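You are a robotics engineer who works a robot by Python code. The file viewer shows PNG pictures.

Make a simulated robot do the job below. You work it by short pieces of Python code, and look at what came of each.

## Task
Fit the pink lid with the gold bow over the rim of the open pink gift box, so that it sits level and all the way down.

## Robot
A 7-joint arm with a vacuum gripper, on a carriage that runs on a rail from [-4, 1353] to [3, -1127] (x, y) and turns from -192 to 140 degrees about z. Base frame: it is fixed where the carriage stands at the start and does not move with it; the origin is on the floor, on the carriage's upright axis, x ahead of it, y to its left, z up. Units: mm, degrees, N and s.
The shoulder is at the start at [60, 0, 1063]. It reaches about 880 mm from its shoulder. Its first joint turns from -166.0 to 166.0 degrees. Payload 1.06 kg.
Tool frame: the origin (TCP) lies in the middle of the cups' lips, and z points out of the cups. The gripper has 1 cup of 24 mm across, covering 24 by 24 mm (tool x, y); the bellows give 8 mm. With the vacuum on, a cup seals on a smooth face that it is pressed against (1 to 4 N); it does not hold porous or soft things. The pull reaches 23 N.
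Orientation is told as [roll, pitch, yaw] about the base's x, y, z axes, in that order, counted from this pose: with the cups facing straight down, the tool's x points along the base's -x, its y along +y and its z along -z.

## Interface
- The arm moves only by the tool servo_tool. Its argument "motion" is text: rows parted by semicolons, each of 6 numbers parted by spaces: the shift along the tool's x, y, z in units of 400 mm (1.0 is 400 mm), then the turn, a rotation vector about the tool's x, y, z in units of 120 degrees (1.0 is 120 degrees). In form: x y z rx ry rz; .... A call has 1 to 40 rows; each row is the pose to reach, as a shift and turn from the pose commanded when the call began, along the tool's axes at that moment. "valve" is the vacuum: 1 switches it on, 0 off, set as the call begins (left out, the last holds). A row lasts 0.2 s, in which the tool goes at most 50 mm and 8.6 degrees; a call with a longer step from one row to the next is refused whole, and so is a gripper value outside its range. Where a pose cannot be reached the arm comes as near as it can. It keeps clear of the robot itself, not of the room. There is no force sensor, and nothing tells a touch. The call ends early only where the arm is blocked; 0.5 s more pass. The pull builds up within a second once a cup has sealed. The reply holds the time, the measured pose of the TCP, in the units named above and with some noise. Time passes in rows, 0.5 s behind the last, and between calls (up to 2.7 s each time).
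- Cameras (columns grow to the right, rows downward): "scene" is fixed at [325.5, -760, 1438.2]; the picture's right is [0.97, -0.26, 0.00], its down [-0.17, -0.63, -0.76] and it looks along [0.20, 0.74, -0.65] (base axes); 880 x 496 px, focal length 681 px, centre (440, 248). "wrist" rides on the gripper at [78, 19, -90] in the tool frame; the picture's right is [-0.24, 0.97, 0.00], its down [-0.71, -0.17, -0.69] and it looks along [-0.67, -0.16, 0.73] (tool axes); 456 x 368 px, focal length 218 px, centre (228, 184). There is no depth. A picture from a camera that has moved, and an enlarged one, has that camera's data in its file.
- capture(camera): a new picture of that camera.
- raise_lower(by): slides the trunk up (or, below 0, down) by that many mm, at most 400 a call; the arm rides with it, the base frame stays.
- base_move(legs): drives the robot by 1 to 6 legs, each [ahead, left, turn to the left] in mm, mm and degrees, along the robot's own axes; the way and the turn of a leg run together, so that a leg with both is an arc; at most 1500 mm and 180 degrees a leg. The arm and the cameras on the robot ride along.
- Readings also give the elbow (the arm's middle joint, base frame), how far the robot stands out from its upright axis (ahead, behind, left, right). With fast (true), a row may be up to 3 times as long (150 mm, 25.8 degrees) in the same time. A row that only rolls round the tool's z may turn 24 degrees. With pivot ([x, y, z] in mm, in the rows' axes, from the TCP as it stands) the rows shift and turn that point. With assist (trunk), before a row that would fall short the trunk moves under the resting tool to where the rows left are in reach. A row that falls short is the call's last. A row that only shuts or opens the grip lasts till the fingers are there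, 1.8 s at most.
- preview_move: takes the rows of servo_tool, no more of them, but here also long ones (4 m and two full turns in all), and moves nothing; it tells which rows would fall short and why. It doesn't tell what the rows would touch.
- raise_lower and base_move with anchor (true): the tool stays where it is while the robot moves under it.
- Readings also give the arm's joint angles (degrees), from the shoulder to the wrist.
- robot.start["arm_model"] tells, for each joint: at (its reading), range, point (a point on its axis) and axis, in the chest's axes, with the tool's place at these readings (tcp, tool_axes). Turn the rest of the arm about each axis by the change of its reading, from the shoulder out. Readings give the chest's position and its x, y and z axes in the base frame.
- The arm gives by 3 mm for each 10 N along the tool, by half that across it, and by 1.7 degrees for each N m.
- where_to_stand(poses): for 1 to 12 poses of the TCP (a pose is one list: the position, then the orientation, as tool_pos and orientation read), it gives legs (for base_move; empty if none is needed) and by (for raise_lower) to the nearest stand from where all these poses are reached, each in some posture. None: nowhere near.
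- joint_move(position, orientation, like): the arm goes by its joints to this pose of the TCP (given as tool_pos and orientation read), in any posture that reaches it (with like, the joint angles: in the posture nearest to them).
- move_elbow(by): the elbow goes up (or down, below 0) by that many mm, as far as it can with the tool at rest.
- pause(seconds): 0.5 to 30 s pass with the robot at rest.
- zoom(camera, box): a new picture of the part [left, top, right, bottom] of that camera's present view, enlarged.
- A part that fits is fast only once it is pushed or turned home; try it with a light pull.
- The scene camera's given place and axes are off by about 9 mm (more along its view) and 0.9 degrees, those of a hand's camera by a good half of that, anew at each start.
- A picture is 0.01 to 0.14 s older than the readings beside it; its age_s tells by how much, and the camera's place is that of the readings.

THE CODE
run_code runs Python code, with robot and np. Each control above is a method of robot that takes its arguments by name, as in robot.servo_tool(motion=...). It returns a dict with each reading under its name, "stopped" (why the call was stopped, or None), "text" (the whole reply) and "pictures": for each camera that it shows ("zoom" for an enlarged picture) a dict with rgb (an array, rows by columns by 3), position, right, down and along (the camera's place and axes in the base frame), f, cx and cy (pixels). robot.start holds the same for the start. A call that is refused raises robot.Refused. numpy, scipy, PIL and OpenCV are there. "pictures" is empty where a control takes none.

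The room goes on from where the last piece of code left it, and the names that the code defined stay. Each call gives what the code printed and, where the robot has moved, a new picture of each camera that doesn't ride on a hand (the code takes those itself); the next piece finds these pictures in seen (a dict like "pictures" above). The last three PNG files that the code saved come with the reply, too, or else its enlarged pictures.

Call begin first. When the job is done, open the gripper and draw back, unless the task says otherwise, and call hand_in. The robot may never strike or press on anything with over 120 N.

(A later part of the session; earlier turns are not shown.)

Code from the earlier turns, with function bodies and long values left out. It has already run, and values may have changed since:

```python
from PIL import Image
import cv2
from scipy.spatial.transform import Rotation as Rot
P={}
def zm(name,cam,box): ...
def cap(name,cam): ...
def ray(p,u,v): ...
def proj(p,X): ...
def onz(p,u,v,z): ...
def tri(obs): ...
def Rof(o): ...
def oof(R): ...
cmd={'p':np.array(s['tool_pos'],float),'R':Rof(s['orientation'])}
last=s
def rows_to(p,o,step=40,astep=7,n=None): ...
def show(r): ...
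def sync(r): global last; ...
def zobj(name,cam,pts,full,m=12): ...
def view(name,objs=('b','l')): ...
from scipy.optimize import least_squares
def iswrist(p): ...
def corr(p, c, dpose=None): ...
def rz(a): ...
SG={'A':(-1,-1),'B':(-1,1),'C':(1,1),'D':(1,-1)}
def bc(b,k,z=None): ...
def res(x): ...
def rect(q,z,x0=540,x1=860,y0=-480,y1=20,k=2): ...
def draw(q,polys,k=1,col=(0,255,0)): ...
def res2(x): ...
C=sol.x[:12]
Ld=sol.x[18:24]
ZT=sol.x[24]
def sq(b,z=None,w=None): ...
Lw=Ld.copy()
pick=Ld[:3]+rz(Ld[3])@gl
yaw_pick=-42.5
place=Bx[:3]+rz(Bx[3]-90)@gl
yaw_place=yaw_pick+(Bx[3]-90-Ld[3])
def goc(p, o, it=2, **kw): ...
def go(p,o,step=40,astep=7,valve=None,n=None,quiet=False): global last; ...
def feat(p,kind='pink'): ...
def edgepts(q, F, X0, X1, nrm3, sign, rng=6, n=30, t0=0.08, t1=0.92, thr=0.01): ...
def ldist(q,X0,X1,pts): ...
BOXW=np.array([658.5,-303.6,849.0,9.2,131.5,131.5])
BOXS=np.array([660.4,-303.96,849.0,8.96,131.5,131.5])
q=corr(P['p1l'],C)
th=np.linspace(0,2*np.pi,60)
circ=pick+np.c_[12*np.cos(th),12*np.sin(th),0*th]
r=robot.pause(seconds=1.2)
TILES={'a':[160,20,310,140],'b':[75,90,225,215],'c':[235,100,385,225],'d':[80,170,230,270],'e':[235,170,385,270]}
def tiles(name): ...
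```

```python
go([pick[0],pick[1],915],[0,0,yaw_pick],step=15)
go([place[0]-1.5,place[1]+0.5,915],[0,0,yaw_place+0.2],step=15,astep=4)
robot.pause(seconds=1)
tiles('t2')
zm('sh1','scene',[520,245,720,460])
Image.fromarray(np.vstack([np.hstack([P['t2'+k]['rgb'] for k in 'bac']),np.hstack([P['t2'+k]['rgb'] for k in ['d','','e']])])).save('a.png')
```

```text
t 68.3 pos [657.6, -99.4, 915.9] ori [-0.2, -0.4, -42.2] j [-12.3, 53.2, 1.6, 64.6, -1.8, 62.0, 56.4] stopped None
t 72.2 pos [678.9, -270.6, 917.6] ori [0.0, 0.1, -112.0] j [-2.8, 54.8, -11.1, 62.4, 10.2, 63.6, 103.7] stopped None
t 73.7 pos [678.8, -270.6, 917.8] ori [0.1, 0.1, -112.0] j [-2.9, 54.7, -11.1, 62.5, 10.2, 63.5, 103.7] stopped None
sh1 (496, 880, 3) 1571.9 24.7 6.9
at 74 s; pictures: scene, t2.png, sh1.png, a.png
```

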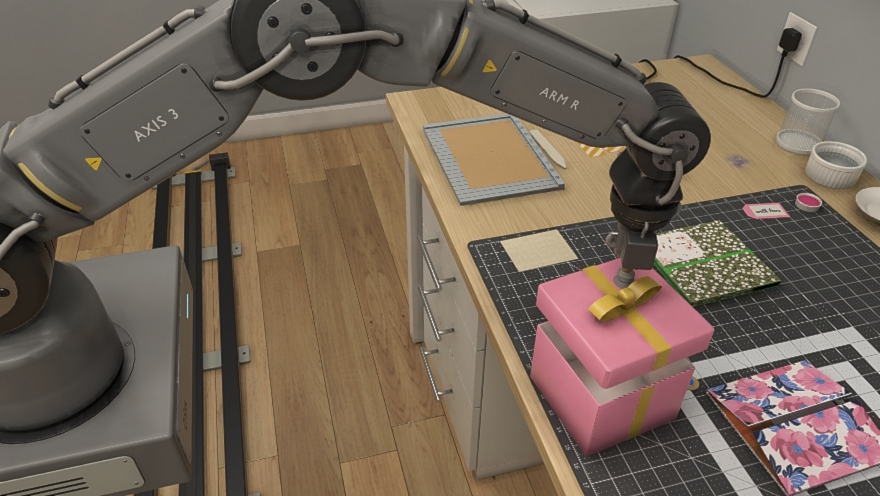

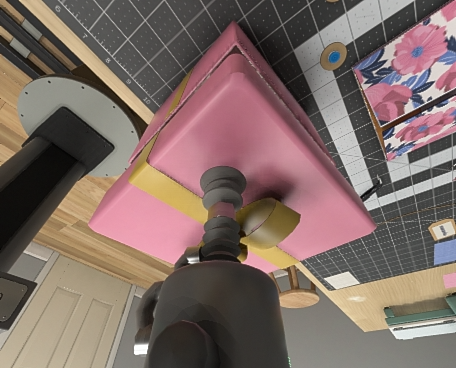

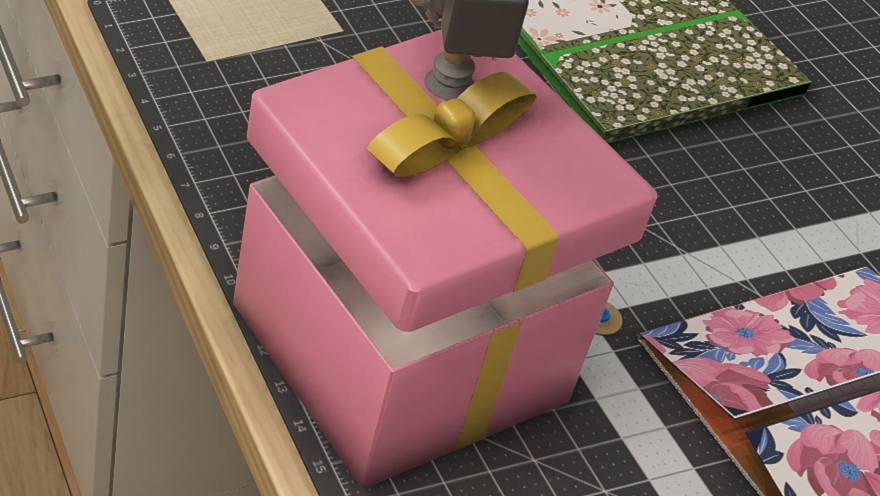

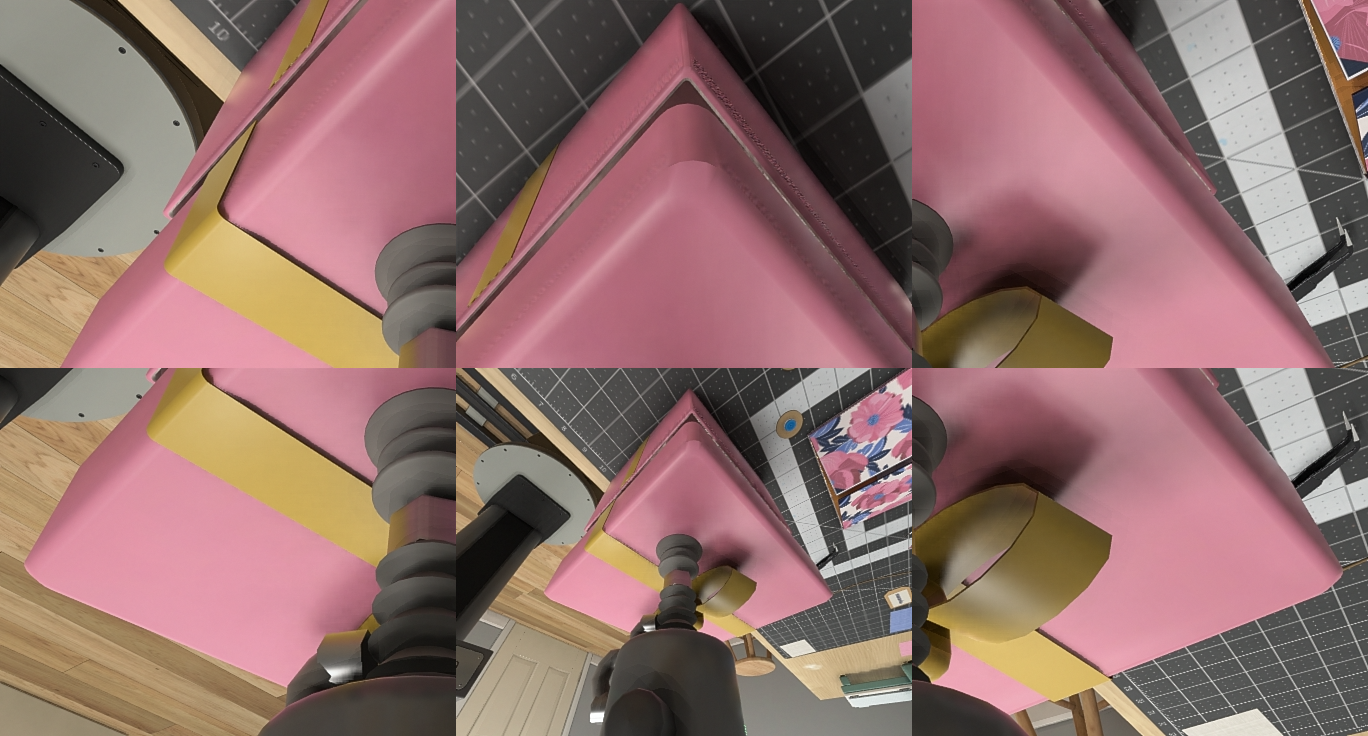

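```python
def lid_edges(cam,L,sh):
    # L: x,y,z(top centre),rx,ry,yaw ; sh: wx,wy,h,rt,rc -> dict of silhouette lines (X0,X1,outward)
    R=Rot.from_euler('xyz',[L[3],L[4],0],degrees=True).as_matrix()@rz(L[5]);c=R.T@(cam-L[:3])
    wx,wy,h,rt,rc=sh;out={}
    def add(key,a,b,r,n1,n2):
        a,b=np.array(a,float),np.array(b,float);n1=np.array(n1,float);n2=np.array(n2,float)
        f1=(c-a)@n1>r;f2=(c-a)@n2>r
        if f1==f2: return
        d=(b-a)/np.linalg.norm(b-a);v=c-a;v-=d*(v@d);D=np.linalg.norm(v);v/=D
        n=np.cross(d,v);n*=np.sign(n@(n1+n2));n=n*np.sqrt(1-(r/D)**2)+v*r/D
        out[key]=(L[:3]+R@(a+n*r),L[:3]+R@(b+n*r),R@n)
    for sg in (-1,1):
        add(('tx',sg),[sg*(wx-rt),-wy+8,-rt],[sg*(wx-rt),wy-8,-rt],rt,[sg,0,0],[0,0,1])
        add(('ty',sg),[-wx+8,sg*(wy-rt),-rt],[wx-8,sg*(wy-rt),-rt],rt,[0,sg,0],[0,0,1])
        add(('bx',sg),[sg*wx,-wy+8,-h],[sg*wx,wy-8,-h],0,[sg,0,0],[0,0,-1])
        add(('by',sg),[-wx+8,sg*wy,-h],[wx-8,sg*wy,-h],0,[0,sg,0],[0,0,-1])
        for s2 in (-1,1):
            add(('v',sg,s2),[sg*(wx-rc),s2*(wy-rc),-5],[sg*(wx-rc),s2*(wy-rc),-h+2],rc,[sg,0,0],[0,s2,0])
    return out
def lid_pts(names,L,sh,rng=10):
    E={}
    for n in names:
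        q=corr(P[n],C);F=feat(P[n],'rg');im=P[n]['rgb'].astype(float)
        F=(im[...,0]+im[...,2]-2*im[...,1]*0.85)/255*0.6
        for k,(X0,X1,nr) in lid_edges(q['position'],L,sh).items():
            pts=edgepts(q,F,X0,X1,nr,-1,rng=rng,n=10 if k[0]=='v' else 50,t0=0,t1=1,thr=.02)
            if len(pts): E[n,k]=pts
    return E
def lid_res(E,L,sh):
    out=[];Q={n:corr(P[n],C) for n,k in E};LE={n:lid_edges(q['position'],L,sh) for n,q in Q.items()}
    for (n,k),pts in E.items():
        out.append(ldist(Q[n],*LE[n][k][:2],pts) if k in LE[n] else np.zeros(len(pts)))
    return np.concatenate(out)
def lid_draw(n,L,sh,E=None,k=1):
    q=corr(P[n],C);im=draw(q,[v[:2] for v in lid_edges(q['position'],L,sh).values()],k)
    for (m,_),pts in (E or {}).items():
        if m==n:
            for p in pts: cv2.circle(im,tuple(int(x) for x in p*k),1,(0,0,255),-1)
    return im
sh=np.array([69.3,69.3,29,3,4.]);L0=np.r_[684.6,-131.5,782,0,0,-11.2];L1=L0+[0,0,24,0,0,0];Ls0=L0+[0,.7,0,0,0,0];Ls1=Ls0+[0,0,24,0,0,0]
L2=np.r_[659.5,-305,918.5,0,0,-80.8];Ls2=L2.copy()
G=[['t0'+k for k in 'abcde'],['t1'+k for k in 'abcde'],['sp3'],['sp4'],['sh1'],['v5l'],['v6l'],['v1l']]
Ls=[L0,L1,Ls0,Ls1,Ls2,Ls0.copy(),Ls0.copy(),Ls0.copy()]
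for it,rng in enumerate([12,6,4]):
    Es=[lid_pts(g,L,sh,rng) for g,L in zip(G,Ls)]
    def rr(x):
        sh=x[:5];Lx=x[5:].reshape(-1,6);o=[lid_res(E,L,sh) for E,L in zip(Es,Lx)]
        for i in (0,2,5,6,7): o.append(np.r_[(Lx[i][2]-782.2)/.1,Lx[i][3:5]/.05])
        o.append((sh-[69.3,69.3,29,3,4])/2)
        return np.concatenate(o)
    so=least_squares(rr,np.r_[sh,np.concatenate(Ls)],loss='cauchy',f_scale=[2,1,.5][it])
    sh=so.x[:5];Ls=list(so.x[5:].reshape(-1,6))
print(sh);
for g,L,E in zip(G,Ls,Es): print(g[0],L,np.median(np.abs(lid_res(E,L,sh))).round(2))
print(P['t0']['tool'],P['t1']['tool'],P['t2']['tool'])
Image.fromarray(np.vstack([np.hstack([lid_draw('t1'+k,Ls[1],sh,Es[1]) for k in 'bac']),np.hstack([lid_draw('t1'+k,Ls[1],sh,Es[1]) for k in ['d','','e']])])).save('a.png')
Image.fromarray(lid_draw('sh1',Ls[4],sh,Es[4],2)).save('b.png')
```

```text
[69.68 69.68 29.16  1.18  5.9 ]
t0a [ 684.29 -132.23  781.1     0.5    -0.15  -10.8 ] 0.07
t1a [ 683.34 -130.71  805.91    0.21   -0.29  -10.84] 0.06
sp3 [ 684.86 -131.73  782.2     0.      0.15  -11.11] 0.08
sp4 [ 684.52 -131.42  805.86   -0.34    0.11  -11.15] 0.1
sh1 [ 658.26 -306.82  917.      0.1     0.24  -80.7 ] 0.13
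v5l [ 684.77 -129.98  781.71    0.34   -0.26  -10.89] 0.05
v6l [ 684.44 -132.18  782.24    0.01   -0.    -10.99] 0.15
v1l [ 685.84 -131.73  782.18    0.45   -0.27  -11.08] 0.09
(array([ 658.7, -101.6,  780.2]), array([  0.1,  -0.4, -42.3])) (array([ 658.3, -101.3,  805.2]), array([ -0.2,  -0.4, -42.2])) (array([ 678.8, -270.6,  917.8]), array([   0.1,    0.1, -112. ]))
at 74 s; pictures: a.png, b.png
```

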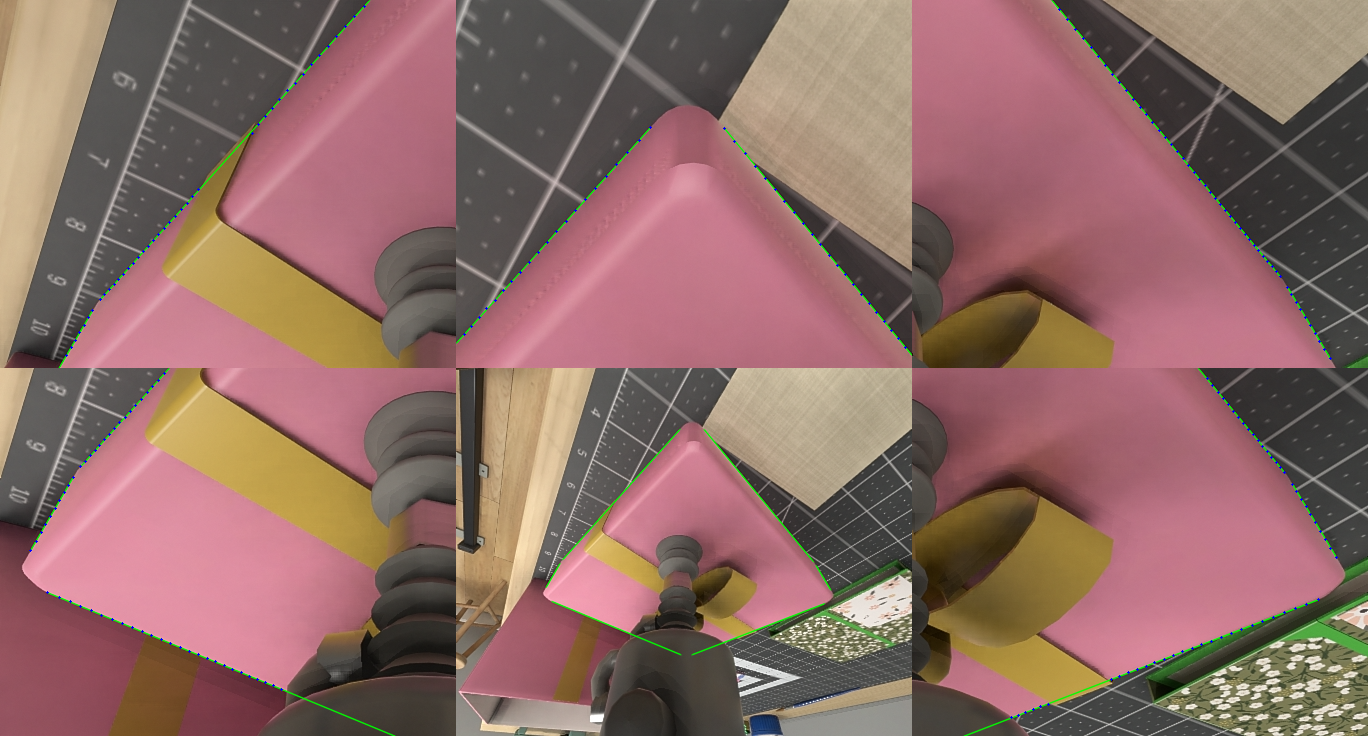

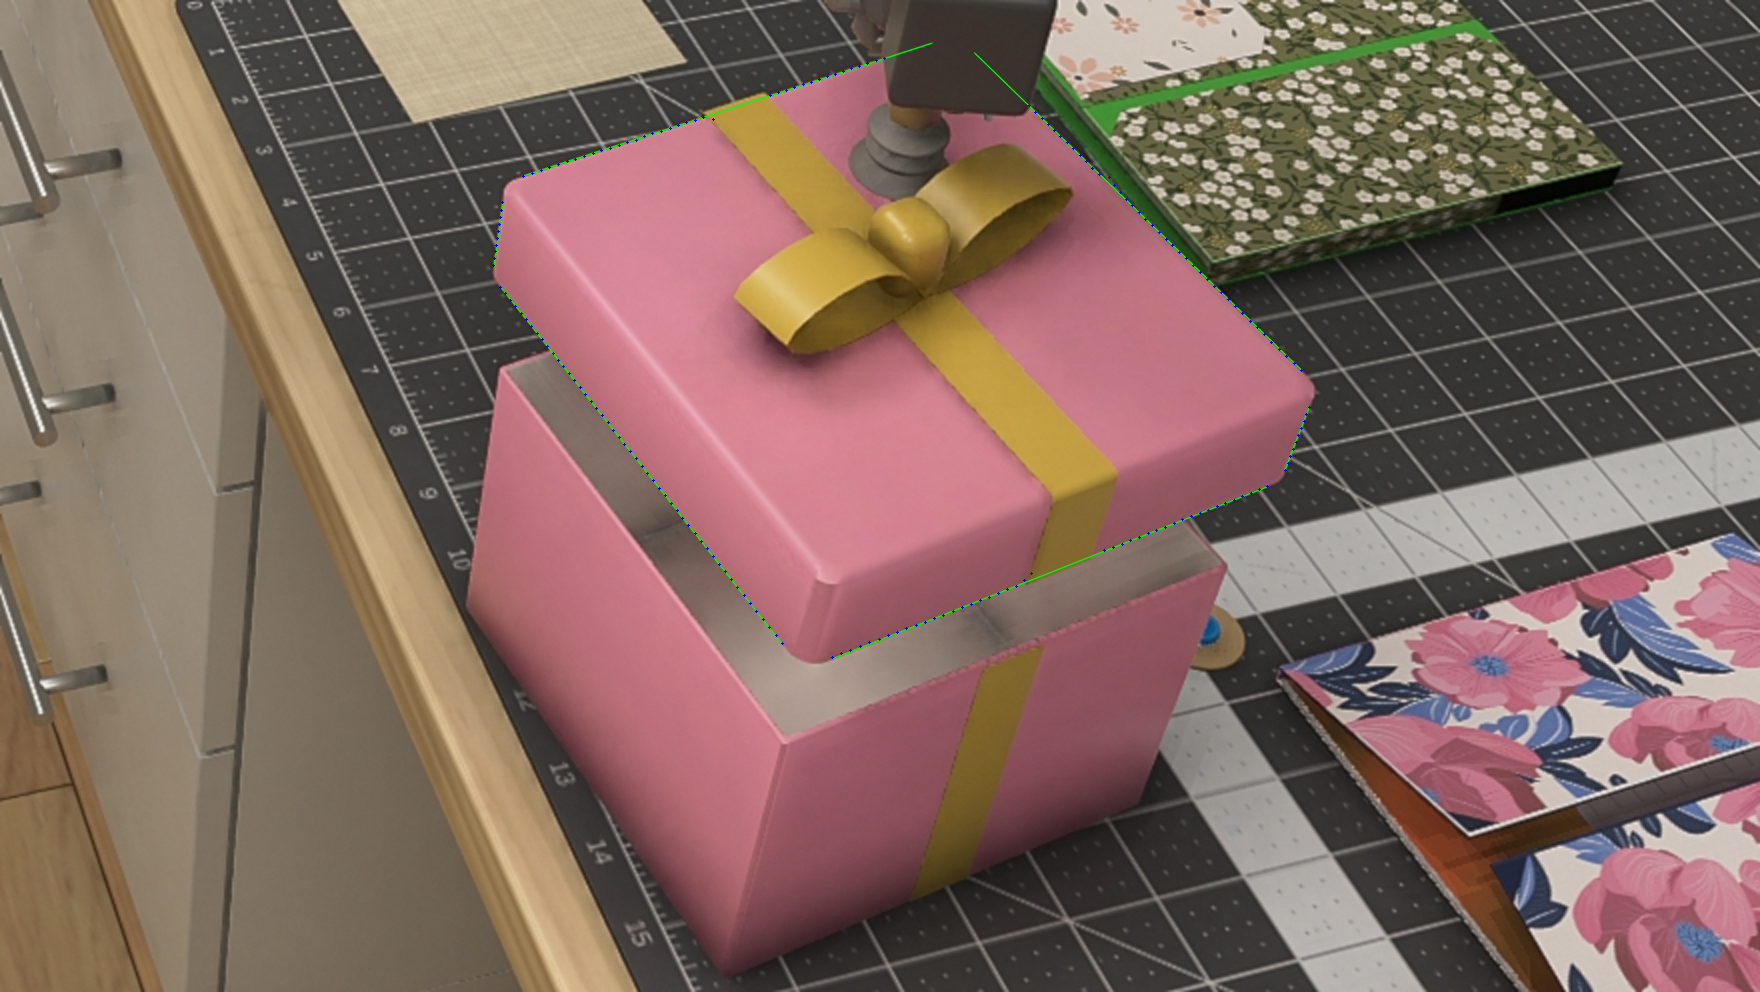

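```python
def camM(q): return np.stack([q['right'],q['down'],q['along']],1)
def L2R(L): return Rot.from_euler('xyz',[L[3],L[4],0],degrees=True).as_matrix()@rz(L[5])
def R2L(p,R):
    e=Rot.from_matrix(R).as_euler('zxy',degrees=True);return np.r_[p,e[1],e[2],e[0]]
q1=corr(P['t1'],C);lidc=(camM(q1).T@(Ls[1][:3]-q1['position']),camM(q1).T@L2R(Ls[1]))
def lid_pred(n):
    q=corr(P[n],C);return R2L(q['position']+camM(q)@lidc[0],camM(q)@lidc[1])
def lid_fit(names,L,rngs=(6,4,3),zprior=None,keep=None):
    L=np.array(L,float);Lp=L.copy()
    for rng in rngs:
        E=lid_pts(names,L,sh,rng)
        if keep: E={k:v for k,v in E.items() if keep(k)}
        def rr(x):
            r=lid_res(E,x,sh);r=np.sign(r)*np.sqrt(np.log1p((r/.6)**2))*.6
            return np.r_[r,[] if zprior is None else (x[2]-zprior)*30,(x[3:5]-Lp[3:5])*1]
        L=least_squares(rr,L).x
    return L,E
def box_meas(names,B,rim=('BC','CD'),bot=('BC','CD'),wb=None,rng=8,free=False):
    B=np.array(B,float);E={}
    for n in names:
        q=corr(P[n],C);F=feat(P[n],'rg')
        for e in rim:
            b=B.copy();b[4:6]=128.8;X0,X1=bc(b,e[0]),bc(b,e[1]);nr=(X0+X1)/2-b[:3];nr/=np.linalg.norm(nr)
            E[n,'r',e]=edgepts(q,F,X0,X1,nr,1,rng=rng,n=60,t0=.03,t1=.97,thr=.015)
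        for e in bot:
            X0,X1=bc(B,e[0],ZT),bc(B,e[1],ZT);nr=(X0+X1)/2-[B[0],B[1],ZT];nr/=np.linalg.norm(nr)
            E[n,'b',e]=edgepts(q,F,X0,X1,nr,-1,rng=rng,n=60,t0=.03,t1=.97,thr=.01)
    # per-edge outward offset (mm) from B's centre and slope
    out={}
    for kind,es,z in (('r',rim,B[2]),('b',bot,ZT)):
        for e in es:
            X=[onz(corr(P[n],C),u,v,z) for n in names for u,v in E[n,kind,e]]
            if len(X)<5: continue
            X=(np.array(X)-B[:3])@rz(B[3]);nr=(np.array(SG[e[0]])+SG[e[1]])/2;tg=np.array([-nr[1],nr[0]])
            d=X[:,:2]@nr;t=X[:,:2]@tg
            so=least_squares(lambda x:d-x[0]+np.radians(x[1])*t,[np.median(d),0],loss='cauchy',f_scale=.15)
            out[kind+e]=(round(float(so.x[0]),2),round(float(so.x[1]),2),len(d),round(float(np.median(d)),2),round(float(np.median(t)),0))
    return out,E
print('pred',lid_pred('t2'))
Lw2,E=lid_fit(['t2'+k for k in 'abcde'],lid_pred('t2'));print('fit',Lw2)
print('dry',box_meas(['d2b'],BOXW,rim=('AB','BC','CD','DA'))[0])
o,Eb=box_meas(['t2a','t2b','t2c'],BOXW,rng=5);print('now',o)
print('scene z fixed',lid_fit(['sh1'],Ls[4],zprior=918.3)[0])
```

```text
pred [ 659.41 -304.66  919.12    0.15   -0.46  -80.4 ]
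fit [ 659.38 -304.7   918.17    0.17   -0.51  -80.34]
dry {'rAB': (64.16, 0.06, 44, 64.17, -16.0), 'rBC': (64.76, -0.01, 60, 64.77, -0.0), 'rCD': (64.35, 0.07, 60, 64.35, -0.0), 'rDA': (64.53, -0.36, 57, 64.55, 3.0), 'bBC': (66.01, 0.06, 60, 66.0, -0.0), 'bCD': (66.59, 0.09, 60, 66.58, -0.0)}
now {'rBC': (63.94, 0.07, 77, 63.95, -3.0), 'bBC': (65.33, 0.12, 70, 65.32, 10.0)}
scene z fixed [ 657.56 -307.75  918.29   -0.12    0.42  -80.72]
at 74 s; pictures: none, as the robot has not moved
```

```python
_feat=feat
def feat(p,kind='pink'):
    if kind=='rg':
        im=cv2.GaussianBlur(p['rgb'].astype(float),(0,0),.7);return (im[...,0]-im[...,1])/(im[...,0]+im[...,1]+30)*1.2
    return _feat(p,kind)
print('dry',box_meas(['d2b'],BOXW,rim=('AB','BC','CD','DA'))[0])
o,Eb=box_meas(['t2a','t2b','t2c'],BOXW,rng=7);print('now',o)
ims=[]
for n in ['t2a','t2c']:
    b=BOXW.copy();b[4:6]=128.8
    im=draw(corr(P[n],C),[sq(b),sq(BOXW,ZT)],2)
    for (m,kd,e),pts in Eb.items():
        if m==n:
            for p in pts: cv2.circle(im,tuple(int(x) for x in p*2),1,(0,0,255),-1)
    ims.append(im)
Image.fromarray(np.hstack(ims)).save('a.png')
z=zm('c6','wrist',[197,14,273,76]);Image.fromarray(cv2.resize(z['rgb'],None,fx=2,fy=2,interpolation=cv2.INTER_CUBIC)).save('b.png')
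print(P['t2']['position'],P['t2a']['position'],P['t2c']['position'],z['position'])
```

```text
dry {'rAB': (63.58, -0.01, 44, 63.57, -17.0), 'rBC': (64.98, -0.3, 60, 65.01, -0.0), 'rCD': (64.57, 0.2, 60, 64.58, 0.0), 'rDA': (64.63, -0.24, 57, 64.65, 3.0), 'bBC': (66.36, 0.05, 60, 66.33, -0.0), 'bCD': (67.43, 0.11, 60, 67.43, -0.0)}
now {'rBC': (64.66, 0.69, 77, 64.3, -3.0), 'bBC': (65.57, 0.13, 69, 65.53, 9.0)}
c6 (368, 456, 3) 1291.1 186.5 1009.0
[ 725.8 -203.9 1006.9] [ 725.8 -203.9 1006.9] [ 725.8 -203.9 1006.9] [ 725.8 -203.9 1006.9]
at 74 s; pictures: a.png, c6.png, b.png
```

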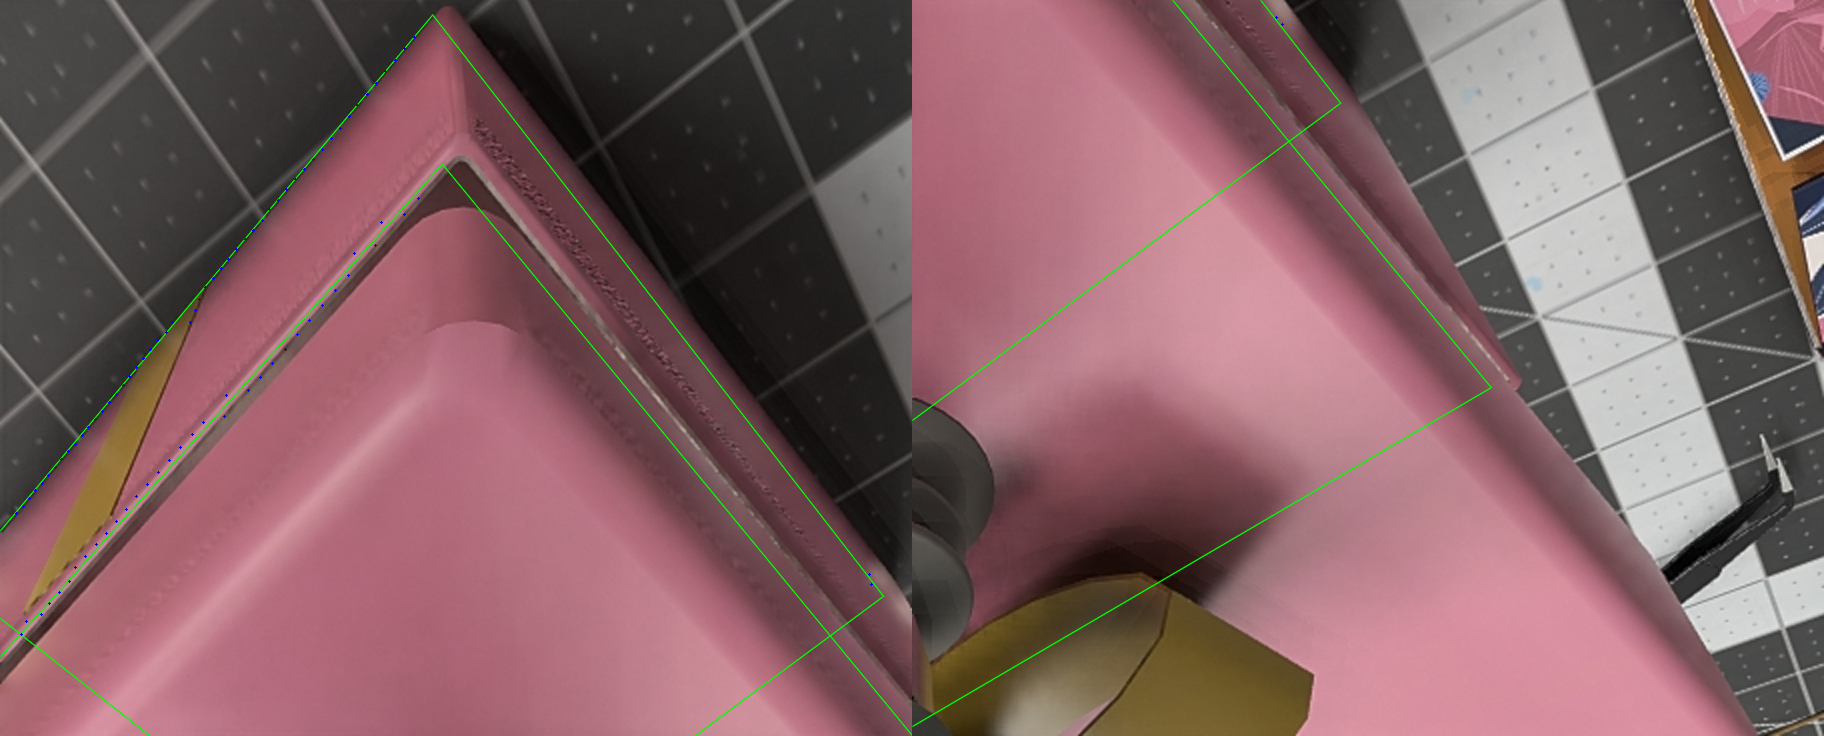

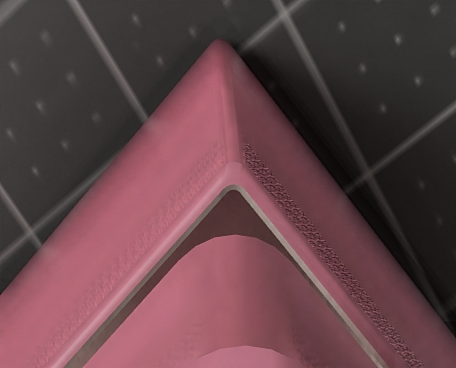

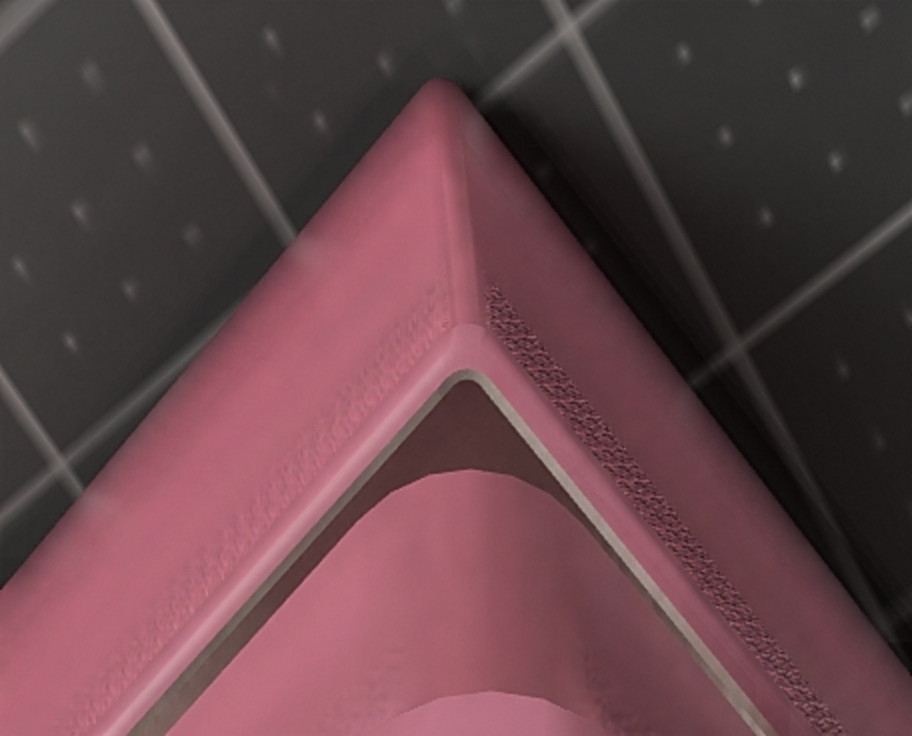

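```python
feat=_feat
def wrist_rel(name,B0,rim=True):
    names=[name+k for k in 'abc']
    L,E=lid_fit([name+k for k in 'abcde'],lid_pred(name))
    B=np.array(B0,float)
    for rng in (14,6):
        o,Eb=box_meas(names,B,rim=(),rng=rng)
        d=np.array([o['bCD'][0]-66.5,o['bBC'][0]-65.9,0]);B[:3]+=rz(B[3])@d;B[3]-=(o['bCD'][1]+o['bBC'][1]-0.15)/2*-1*SGN
    o,Eb=box_meas(names,B,rim=('BC','CD') if rim else (),rng=3)
    # lid's lower edge centre
    lb=L[:3]+L2R(L)@np.array([0,0,-sh[2]])
    print('wrist: lid',L,'box',B[:4],o)
    print('   lid-box',lb[:2]-B[:2],'yaw',round(L[5]+90-B[3],2),'gap',round(lb[2]-B[2],1))
    return L,B,E,Eb
# sign check of the slope
o1=box_meas(['d2b'],BOXW)[0];b=BOXW.copy();b[3]+=0.5;o2=box_meas(['d2b'],b)[0];print(o1['bBC'],o2['bBC'],o1['bCD'],o2['bCD'])
SGN=-np.sign(o2['bBC'][1]-o1['bBC'][1]);print(SGN)
Lw2,Bw2,E,Eb=wrist_rel('t2',BOXW+[2.5,0,0,0,0,0])
```

```text
(66.01, 0.06, 60, 66.0, -0.0) (66.01, -0.44, 60, 65.88, -0.0) (66.59, 0.09, 60, 66.58, -0.0) (66.59, -0.4, 60, 66.62, -0.0)
1.0
wrist: lid [ 659.38 -304.7   918.17    0.17   -0.51  -80.34] box [ 660.97 -303.77  849.      9.23] {'rBC': (64.5, 0.04, 79, 64.51, -3.0), 'rCD': (64.6, 0.18, 47, 64.57, 5.0), 'bBC': (65.9, 0.08, 71, 65.89, 12.0), 'bCD': (66.34, 0.07, 71, 66.35, -12.0)}
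   lid-box [-1.33 -0.84] yaw 0.43 gap 40.0
at 74 s; pictures: none, as the robot has not moved
```

```python
def rel(d,dyaw=0,tilt=(0,0),step=4,valve=None,n=None):
    o=oof(cmd['R'])+[tilt[0],tilt[1],dyaw]
    return go(cmd['p']+d,o,step=step,valve=valve,n=n,quiet=True)
cnt=[3]
def scene_meas(name,zl):
    zm(name+'s1','scene',[525,255,725,367]);zm(name+'s2','scene',[525,320,725,432])
    L0=np.r_[660,-304.5,zl,0,0,-81]
    L,E=lid_fit([name+'s1',name+'s2'],L0,rngs=(14,8,4,3))
    print('scene: lid',L,'lid-box',L[:2]-BOXS[:2],'perp',round((L[:2]-BOXS[:2])@[.8,-.6],2),'yaw',round(L[5]+90-BOXS[3],2))
    return L,E
def meas(B,rim=False):
    n='t%d'%cnt[0];cnt[0]+=1
    robot.pause(seconds=0.5);tiles(n)
    L,B,E,Eb=wrist_rel(n,B,rim)
    Lsn,Es=scene_meas(n,L[2]-1.5)
    ims=[]
    for k in 'bac':
        im=lid_draw(n+k,L,sh,E)
        for (m,kd,e),pts in Eb.items():
            if m==n+k:
                for p in pts: cv2.circle(im,tuple(int(x) for x in p),1,(255,255,0),-1)
        ims.append(im)
    Image.fromarray(np.hstack(ims)).save('a.png')
    Image.fromarray(np.vstack([lid_draw(n+'s1',Lsn,sh,Es),P[n+'s2']['rgb']])).save('b.png')
    return L,B,Lsn
rel([1.8,1.0,-27],-0.4)
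Lw,Bw,Lsn=meas(Bw2);print(cmd['p'],oof(cmd['R']))
```

```text
t 76.4 pos [679.3, -269.0, 890.5] ori [0.2, 0.1, -112.4] j [-2.8, 57.3, -11.0, 62.3, 10.6, 61.2, 104.1] stopped None
wrist: lid [ 658.5  -303.23  889.42    0.26   -0.54  -80.84] box [ 658.86 -302.95  849.      9.18] {'bBC': (65.9, 0.07, 75, 65.9, 12.0), 'bCD': (66.3, 0.08, 75, 66.32, -16.0)}
   lid-box [-0.09 -0.16] yaw -0.03 gap 11.3
t3s1 (496, 880, 3) 2998.0 -374.0 -29.2
t3s2 (496, 880, 3) 2998.0 -374.0 -315.2
scene: lid [ 659.57 -305.82  889.39    0.42    0.37  -81.  ] lid-box [-0.83 -1.86] perp 0.45 yaw 0.04
[ 680.21 -268.17  888.  ] [   0.      0.   -112.45]
at 76 s; pictures: scene, t3s2.png, a.png, b.png
```

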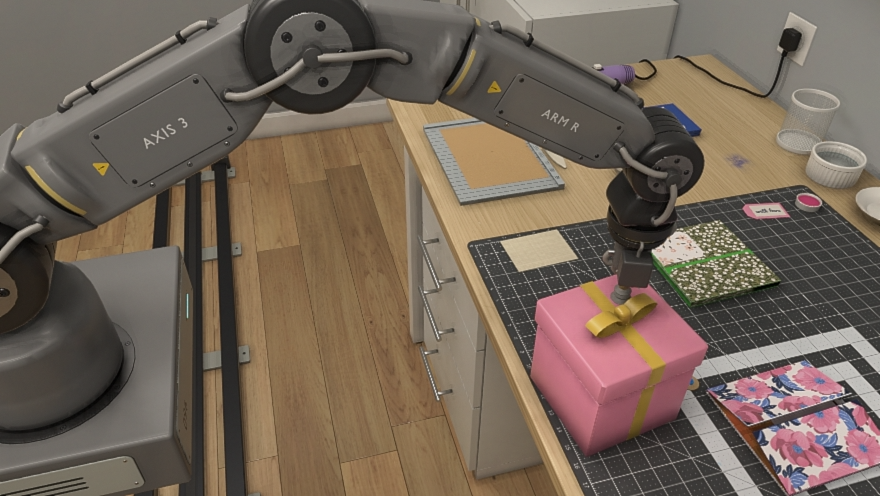

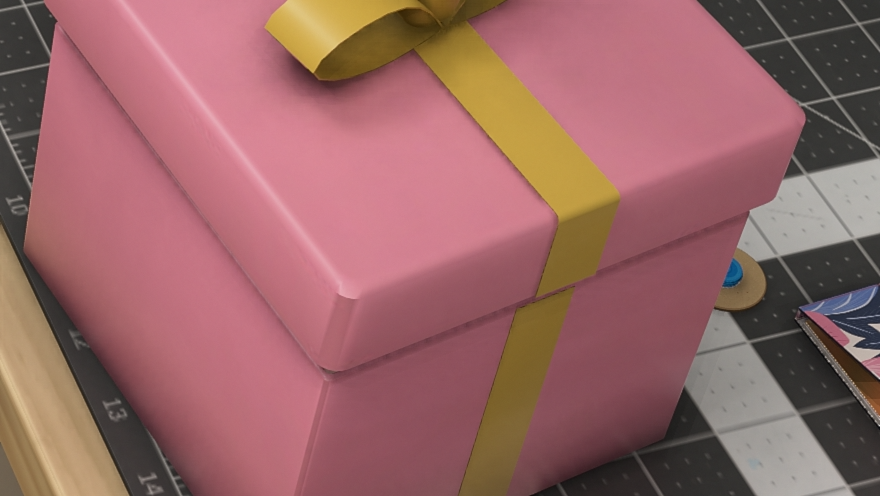

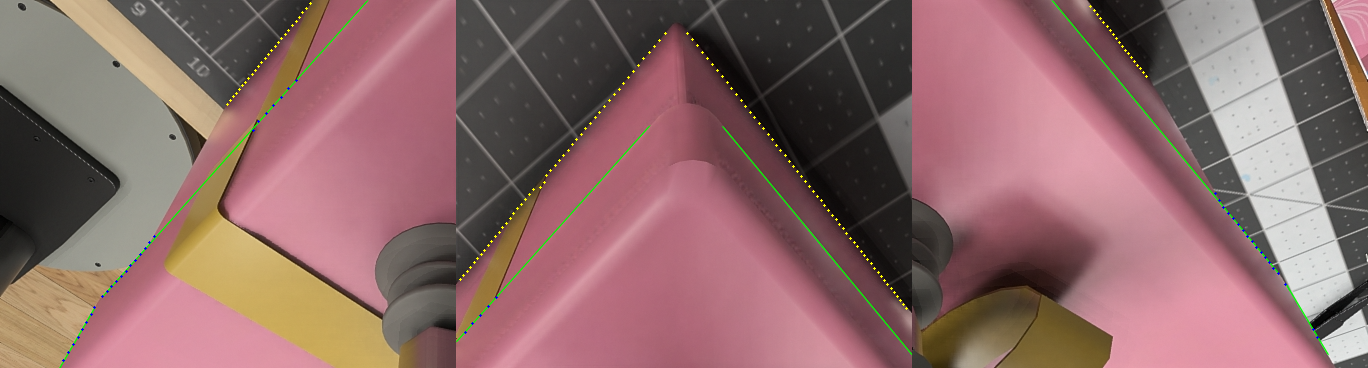

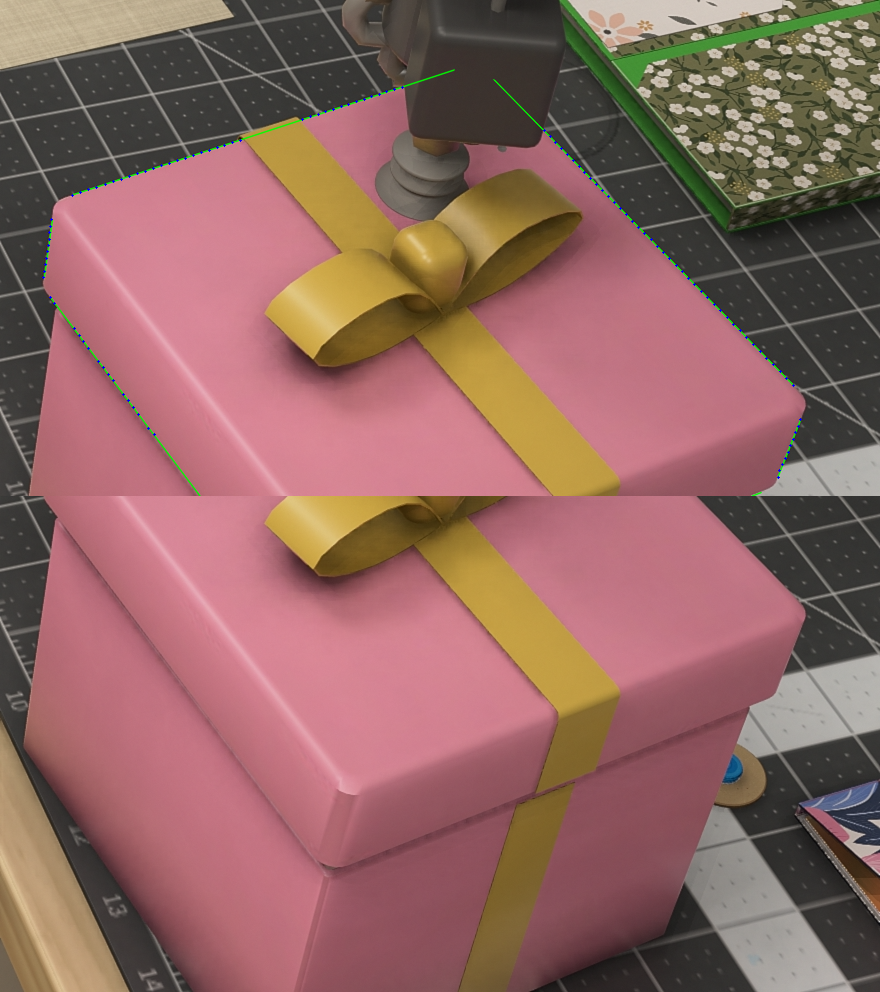

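```python
rel([0.1,0.4,-8],step=2)
Lw,Bw,Lsn=meas(Bw);print(cmd['p'],oof(cmd['R']))
```

```text
t 78.8 pos [680.3, -269.4, 881.6] ori [0.2, 0.1, -112.4] j [-2.9, 58.2, -10.9, 62.2, 10.8, 60.4, 104.1] stopped None
wrist: lid [ 659.23 -302.5   880.32    0.18   -0.54  -80.91] box [ 659.25 -303.2   849.      9.12] {'bBC': (65.91, 0.08, 75, 65.91, 9.0), 'bCD': (66.29, 0.08, 76, 66.31, -17.0)}
   lid-box [0.25 0.79] yaw -0.04 gap 2.2
t4s1 (496, 880, 3) 2998.0 -374.0 -29.2
t4s2 (496, 880, 3) 2998.0 -374.0 -315.2
scene: lid [ 659.54 -305.02  880.88    0.36    0.17  -81.13] lid-box [-0.86 -1.06] perp -0.05 yaw -0.09
[ 680.31 -267.77  880.  ] [   0.      0.   -112.45]
at 79 s; pictures: scene, t4s2.png, a.png, b.png
```

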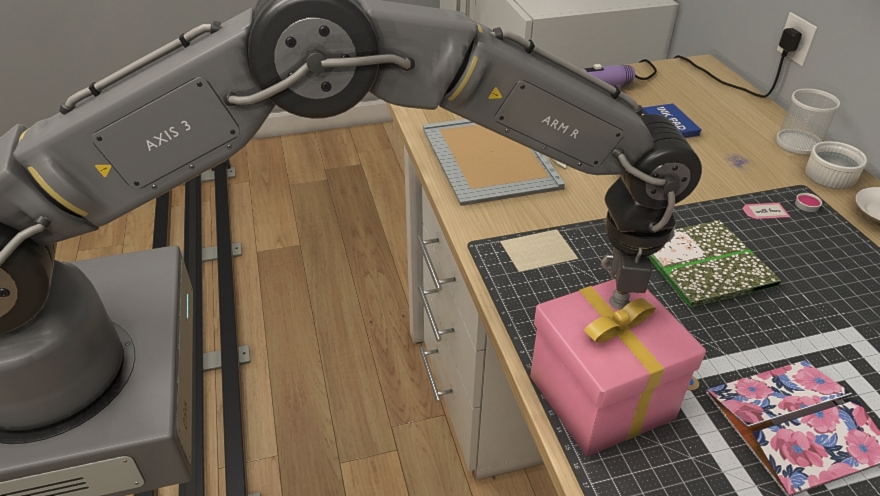

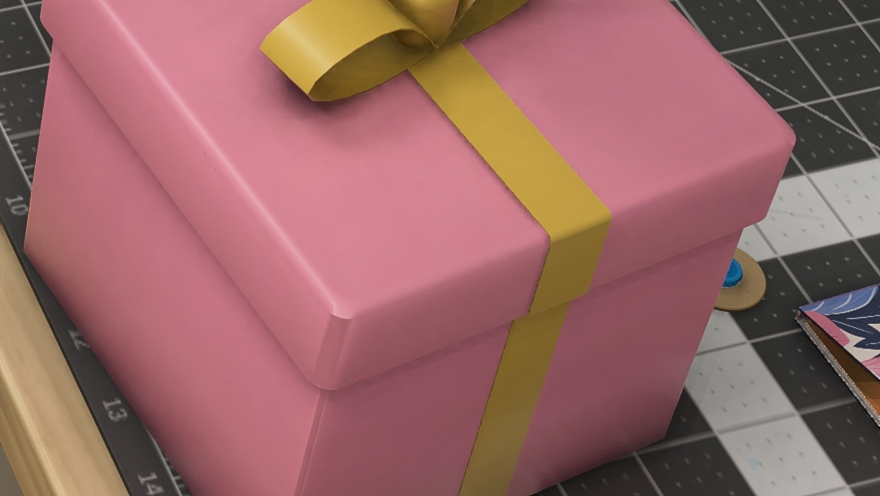

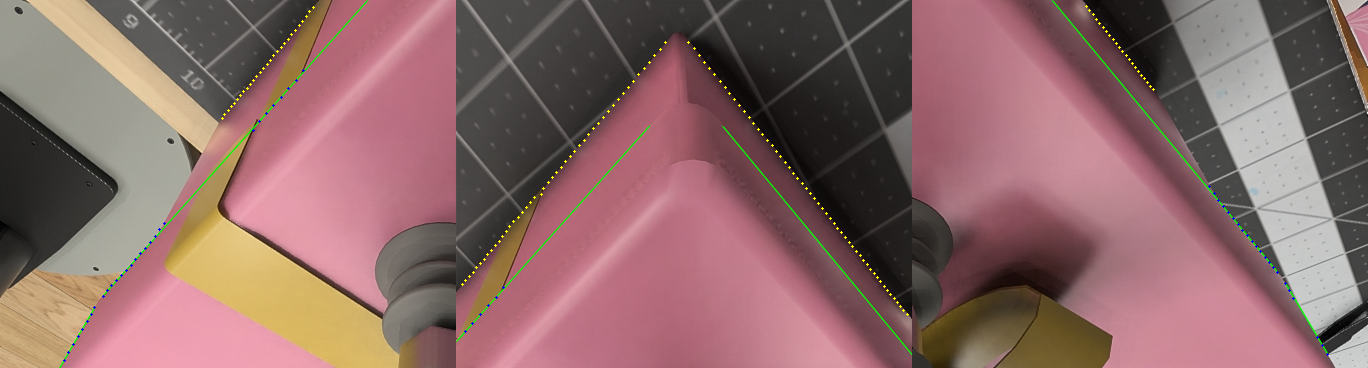

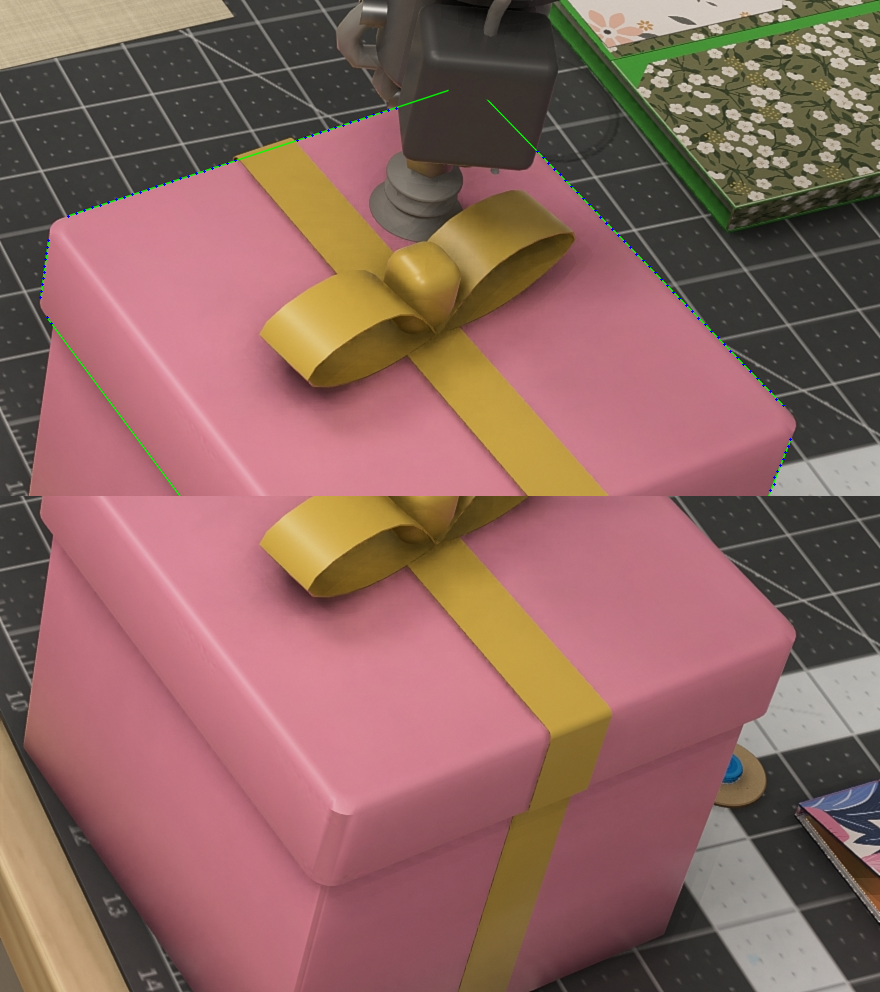

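```python
rel([0,-0.2,-9],step=1)
Lw,Bw,Lsn=meas(Bw);print(cmd['p'],oof(cmd['R']),lid_pred('t%d'%(cnt[0]-1)))
```

```text
t 82.1 pos [679.1, -269.2, 872.1] ori [0.2, 0.1, -112.4] j [-2.8, 58.8, -10.9, 62.6, 10.9, 59.4, 103.9] stopped None
wrist: lid [ 659.01 -303.08  871.97    0.25   -0.58  -80.83] box [ 659.67 -303.2   849.      9.16] {'bBC': (65.9, 0.07, 76, 65.91, 8.0), 'bCD': (66.29, 0.07, 76, 66.29, -15.0)}
   lid-box [-0.37  0.25] yaw 0.01 gap -6.2
t5s1 (496, 880, 3) 2998.0 -374.0 -29.2
t5s2 (496, 880, 3) 2998.0 -374.0 -315.2
scene: lid [ 658.79 -305.17  871.28    0.28   -0.01  -81.24] lid-box [-1.61 -1.21] perp -0.56 yaw -0.2
[ 680.31 -267.97  871.  ] [   0.      0.   -112.45] [ 659.1  -303.04  873.39    0.21   -0.48  -80.93]
at 82 s; pictures: scene, t5s2.png, a.png, b.png
```

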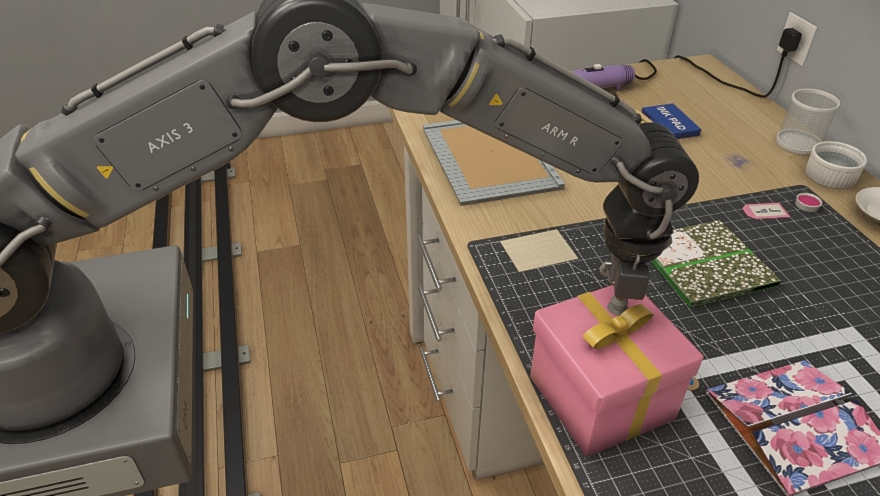

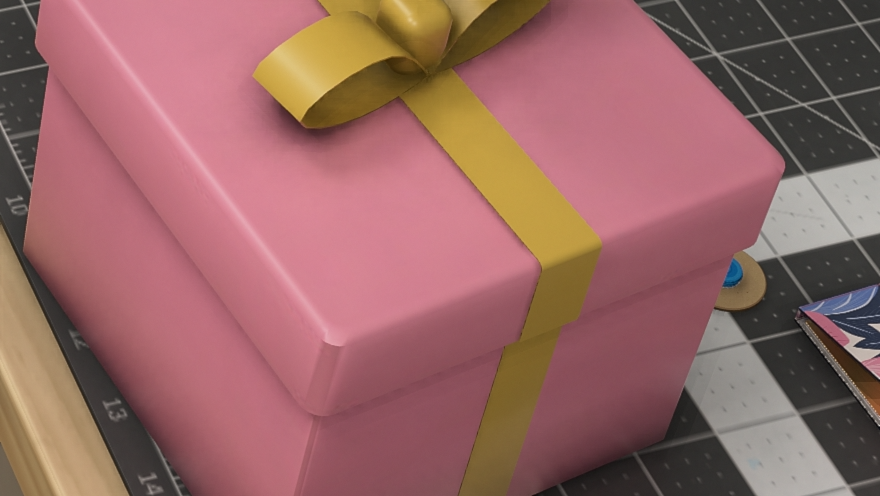

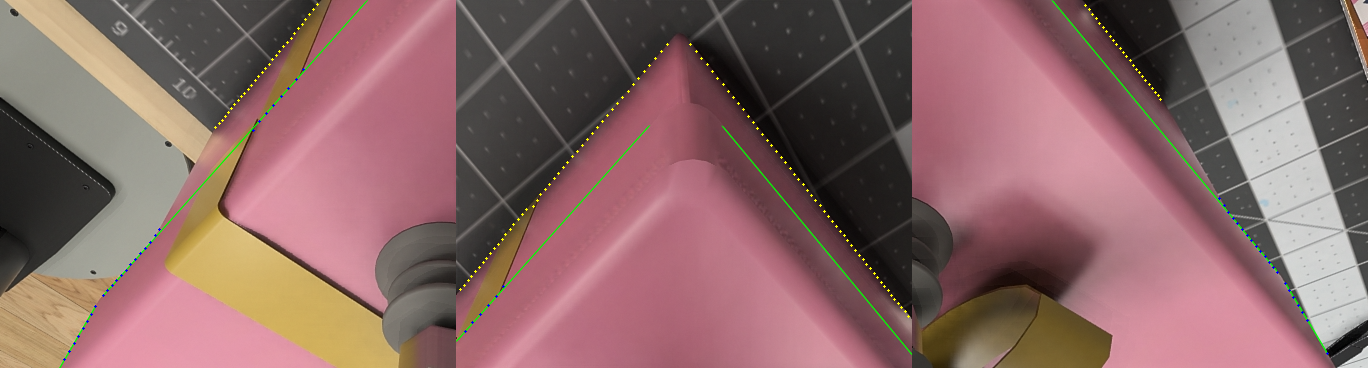

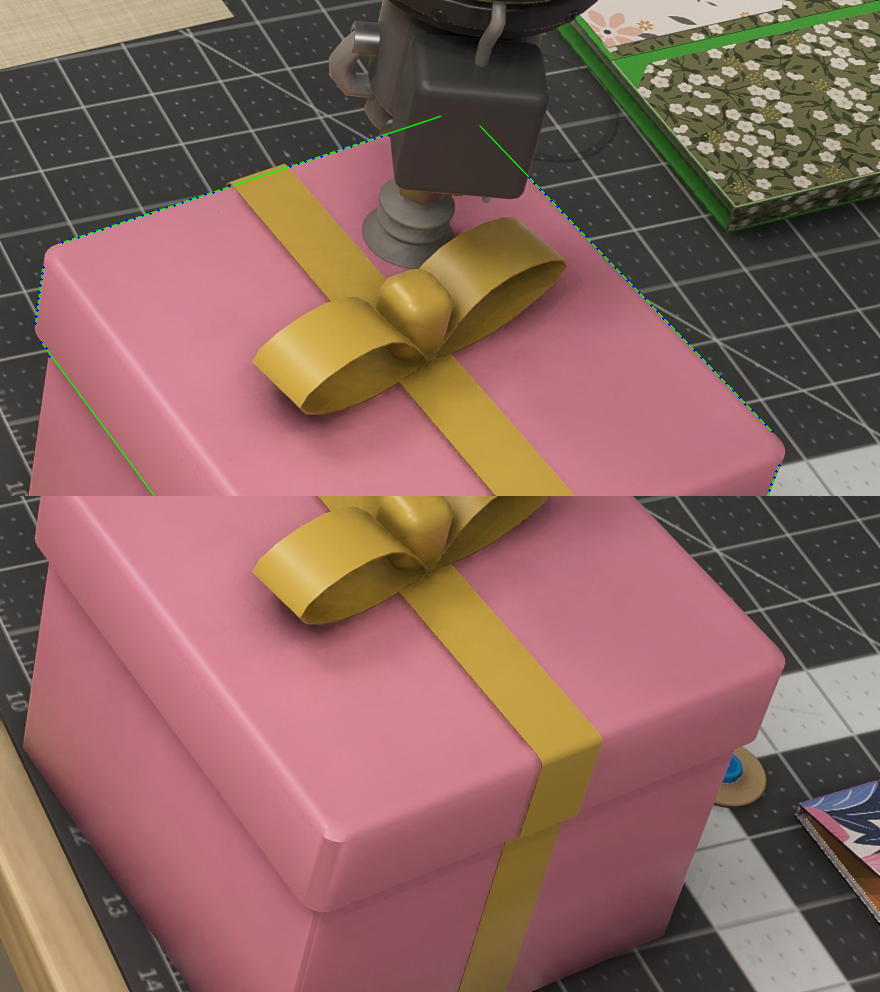

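```python
rel([0.5,0,-12],step=1.5)
Lw,Bw,Lsn=meas(Bw);print(cmd['p'],oof(cmd['R']),lid_pred('t%d'%(cnt[0]-1)))
```

```text
t 85.2 pos [680.2, -268.6, 859.4] ori [0.2, 0.1, -112.4] j [-2.8, 60.2, -10.8, 62.1, 11.1, 58.5, 103.9] stopped None
wrist: lid [ 659.7  -302.86  859.      0.2    -0.58  -80.86] box [ 659.22 -303.56  849.      9.14] {'bBC': (65.9, 0.08, 77, 65.92, 5.0), 'bCD': (66.27, 0.08, 77, 66.28, -12.0)}
   lid-box [0.78 0.8 ] yaw -0.0 gap -19.2
t6s1 (496, 880, 3) 2998.0 -374.0 -29.2
t6s2 (496, 880, 3) 2998.0 -374.0 -315.2
scene: lid [ 659.67 -304.9   858.76    0.36    0.01  -81.21] lid-box [-0.73 -0.94] perp -0.02 yaw -0.17
[ 680.81 -267.97  859.  ] [   0.      0.   -112.45] [ 659.77 -302.82  860.51    0.14   -0.48  -80.95]
at 85 s; pictures: scene, t6s2.png, a.png, b.png
```

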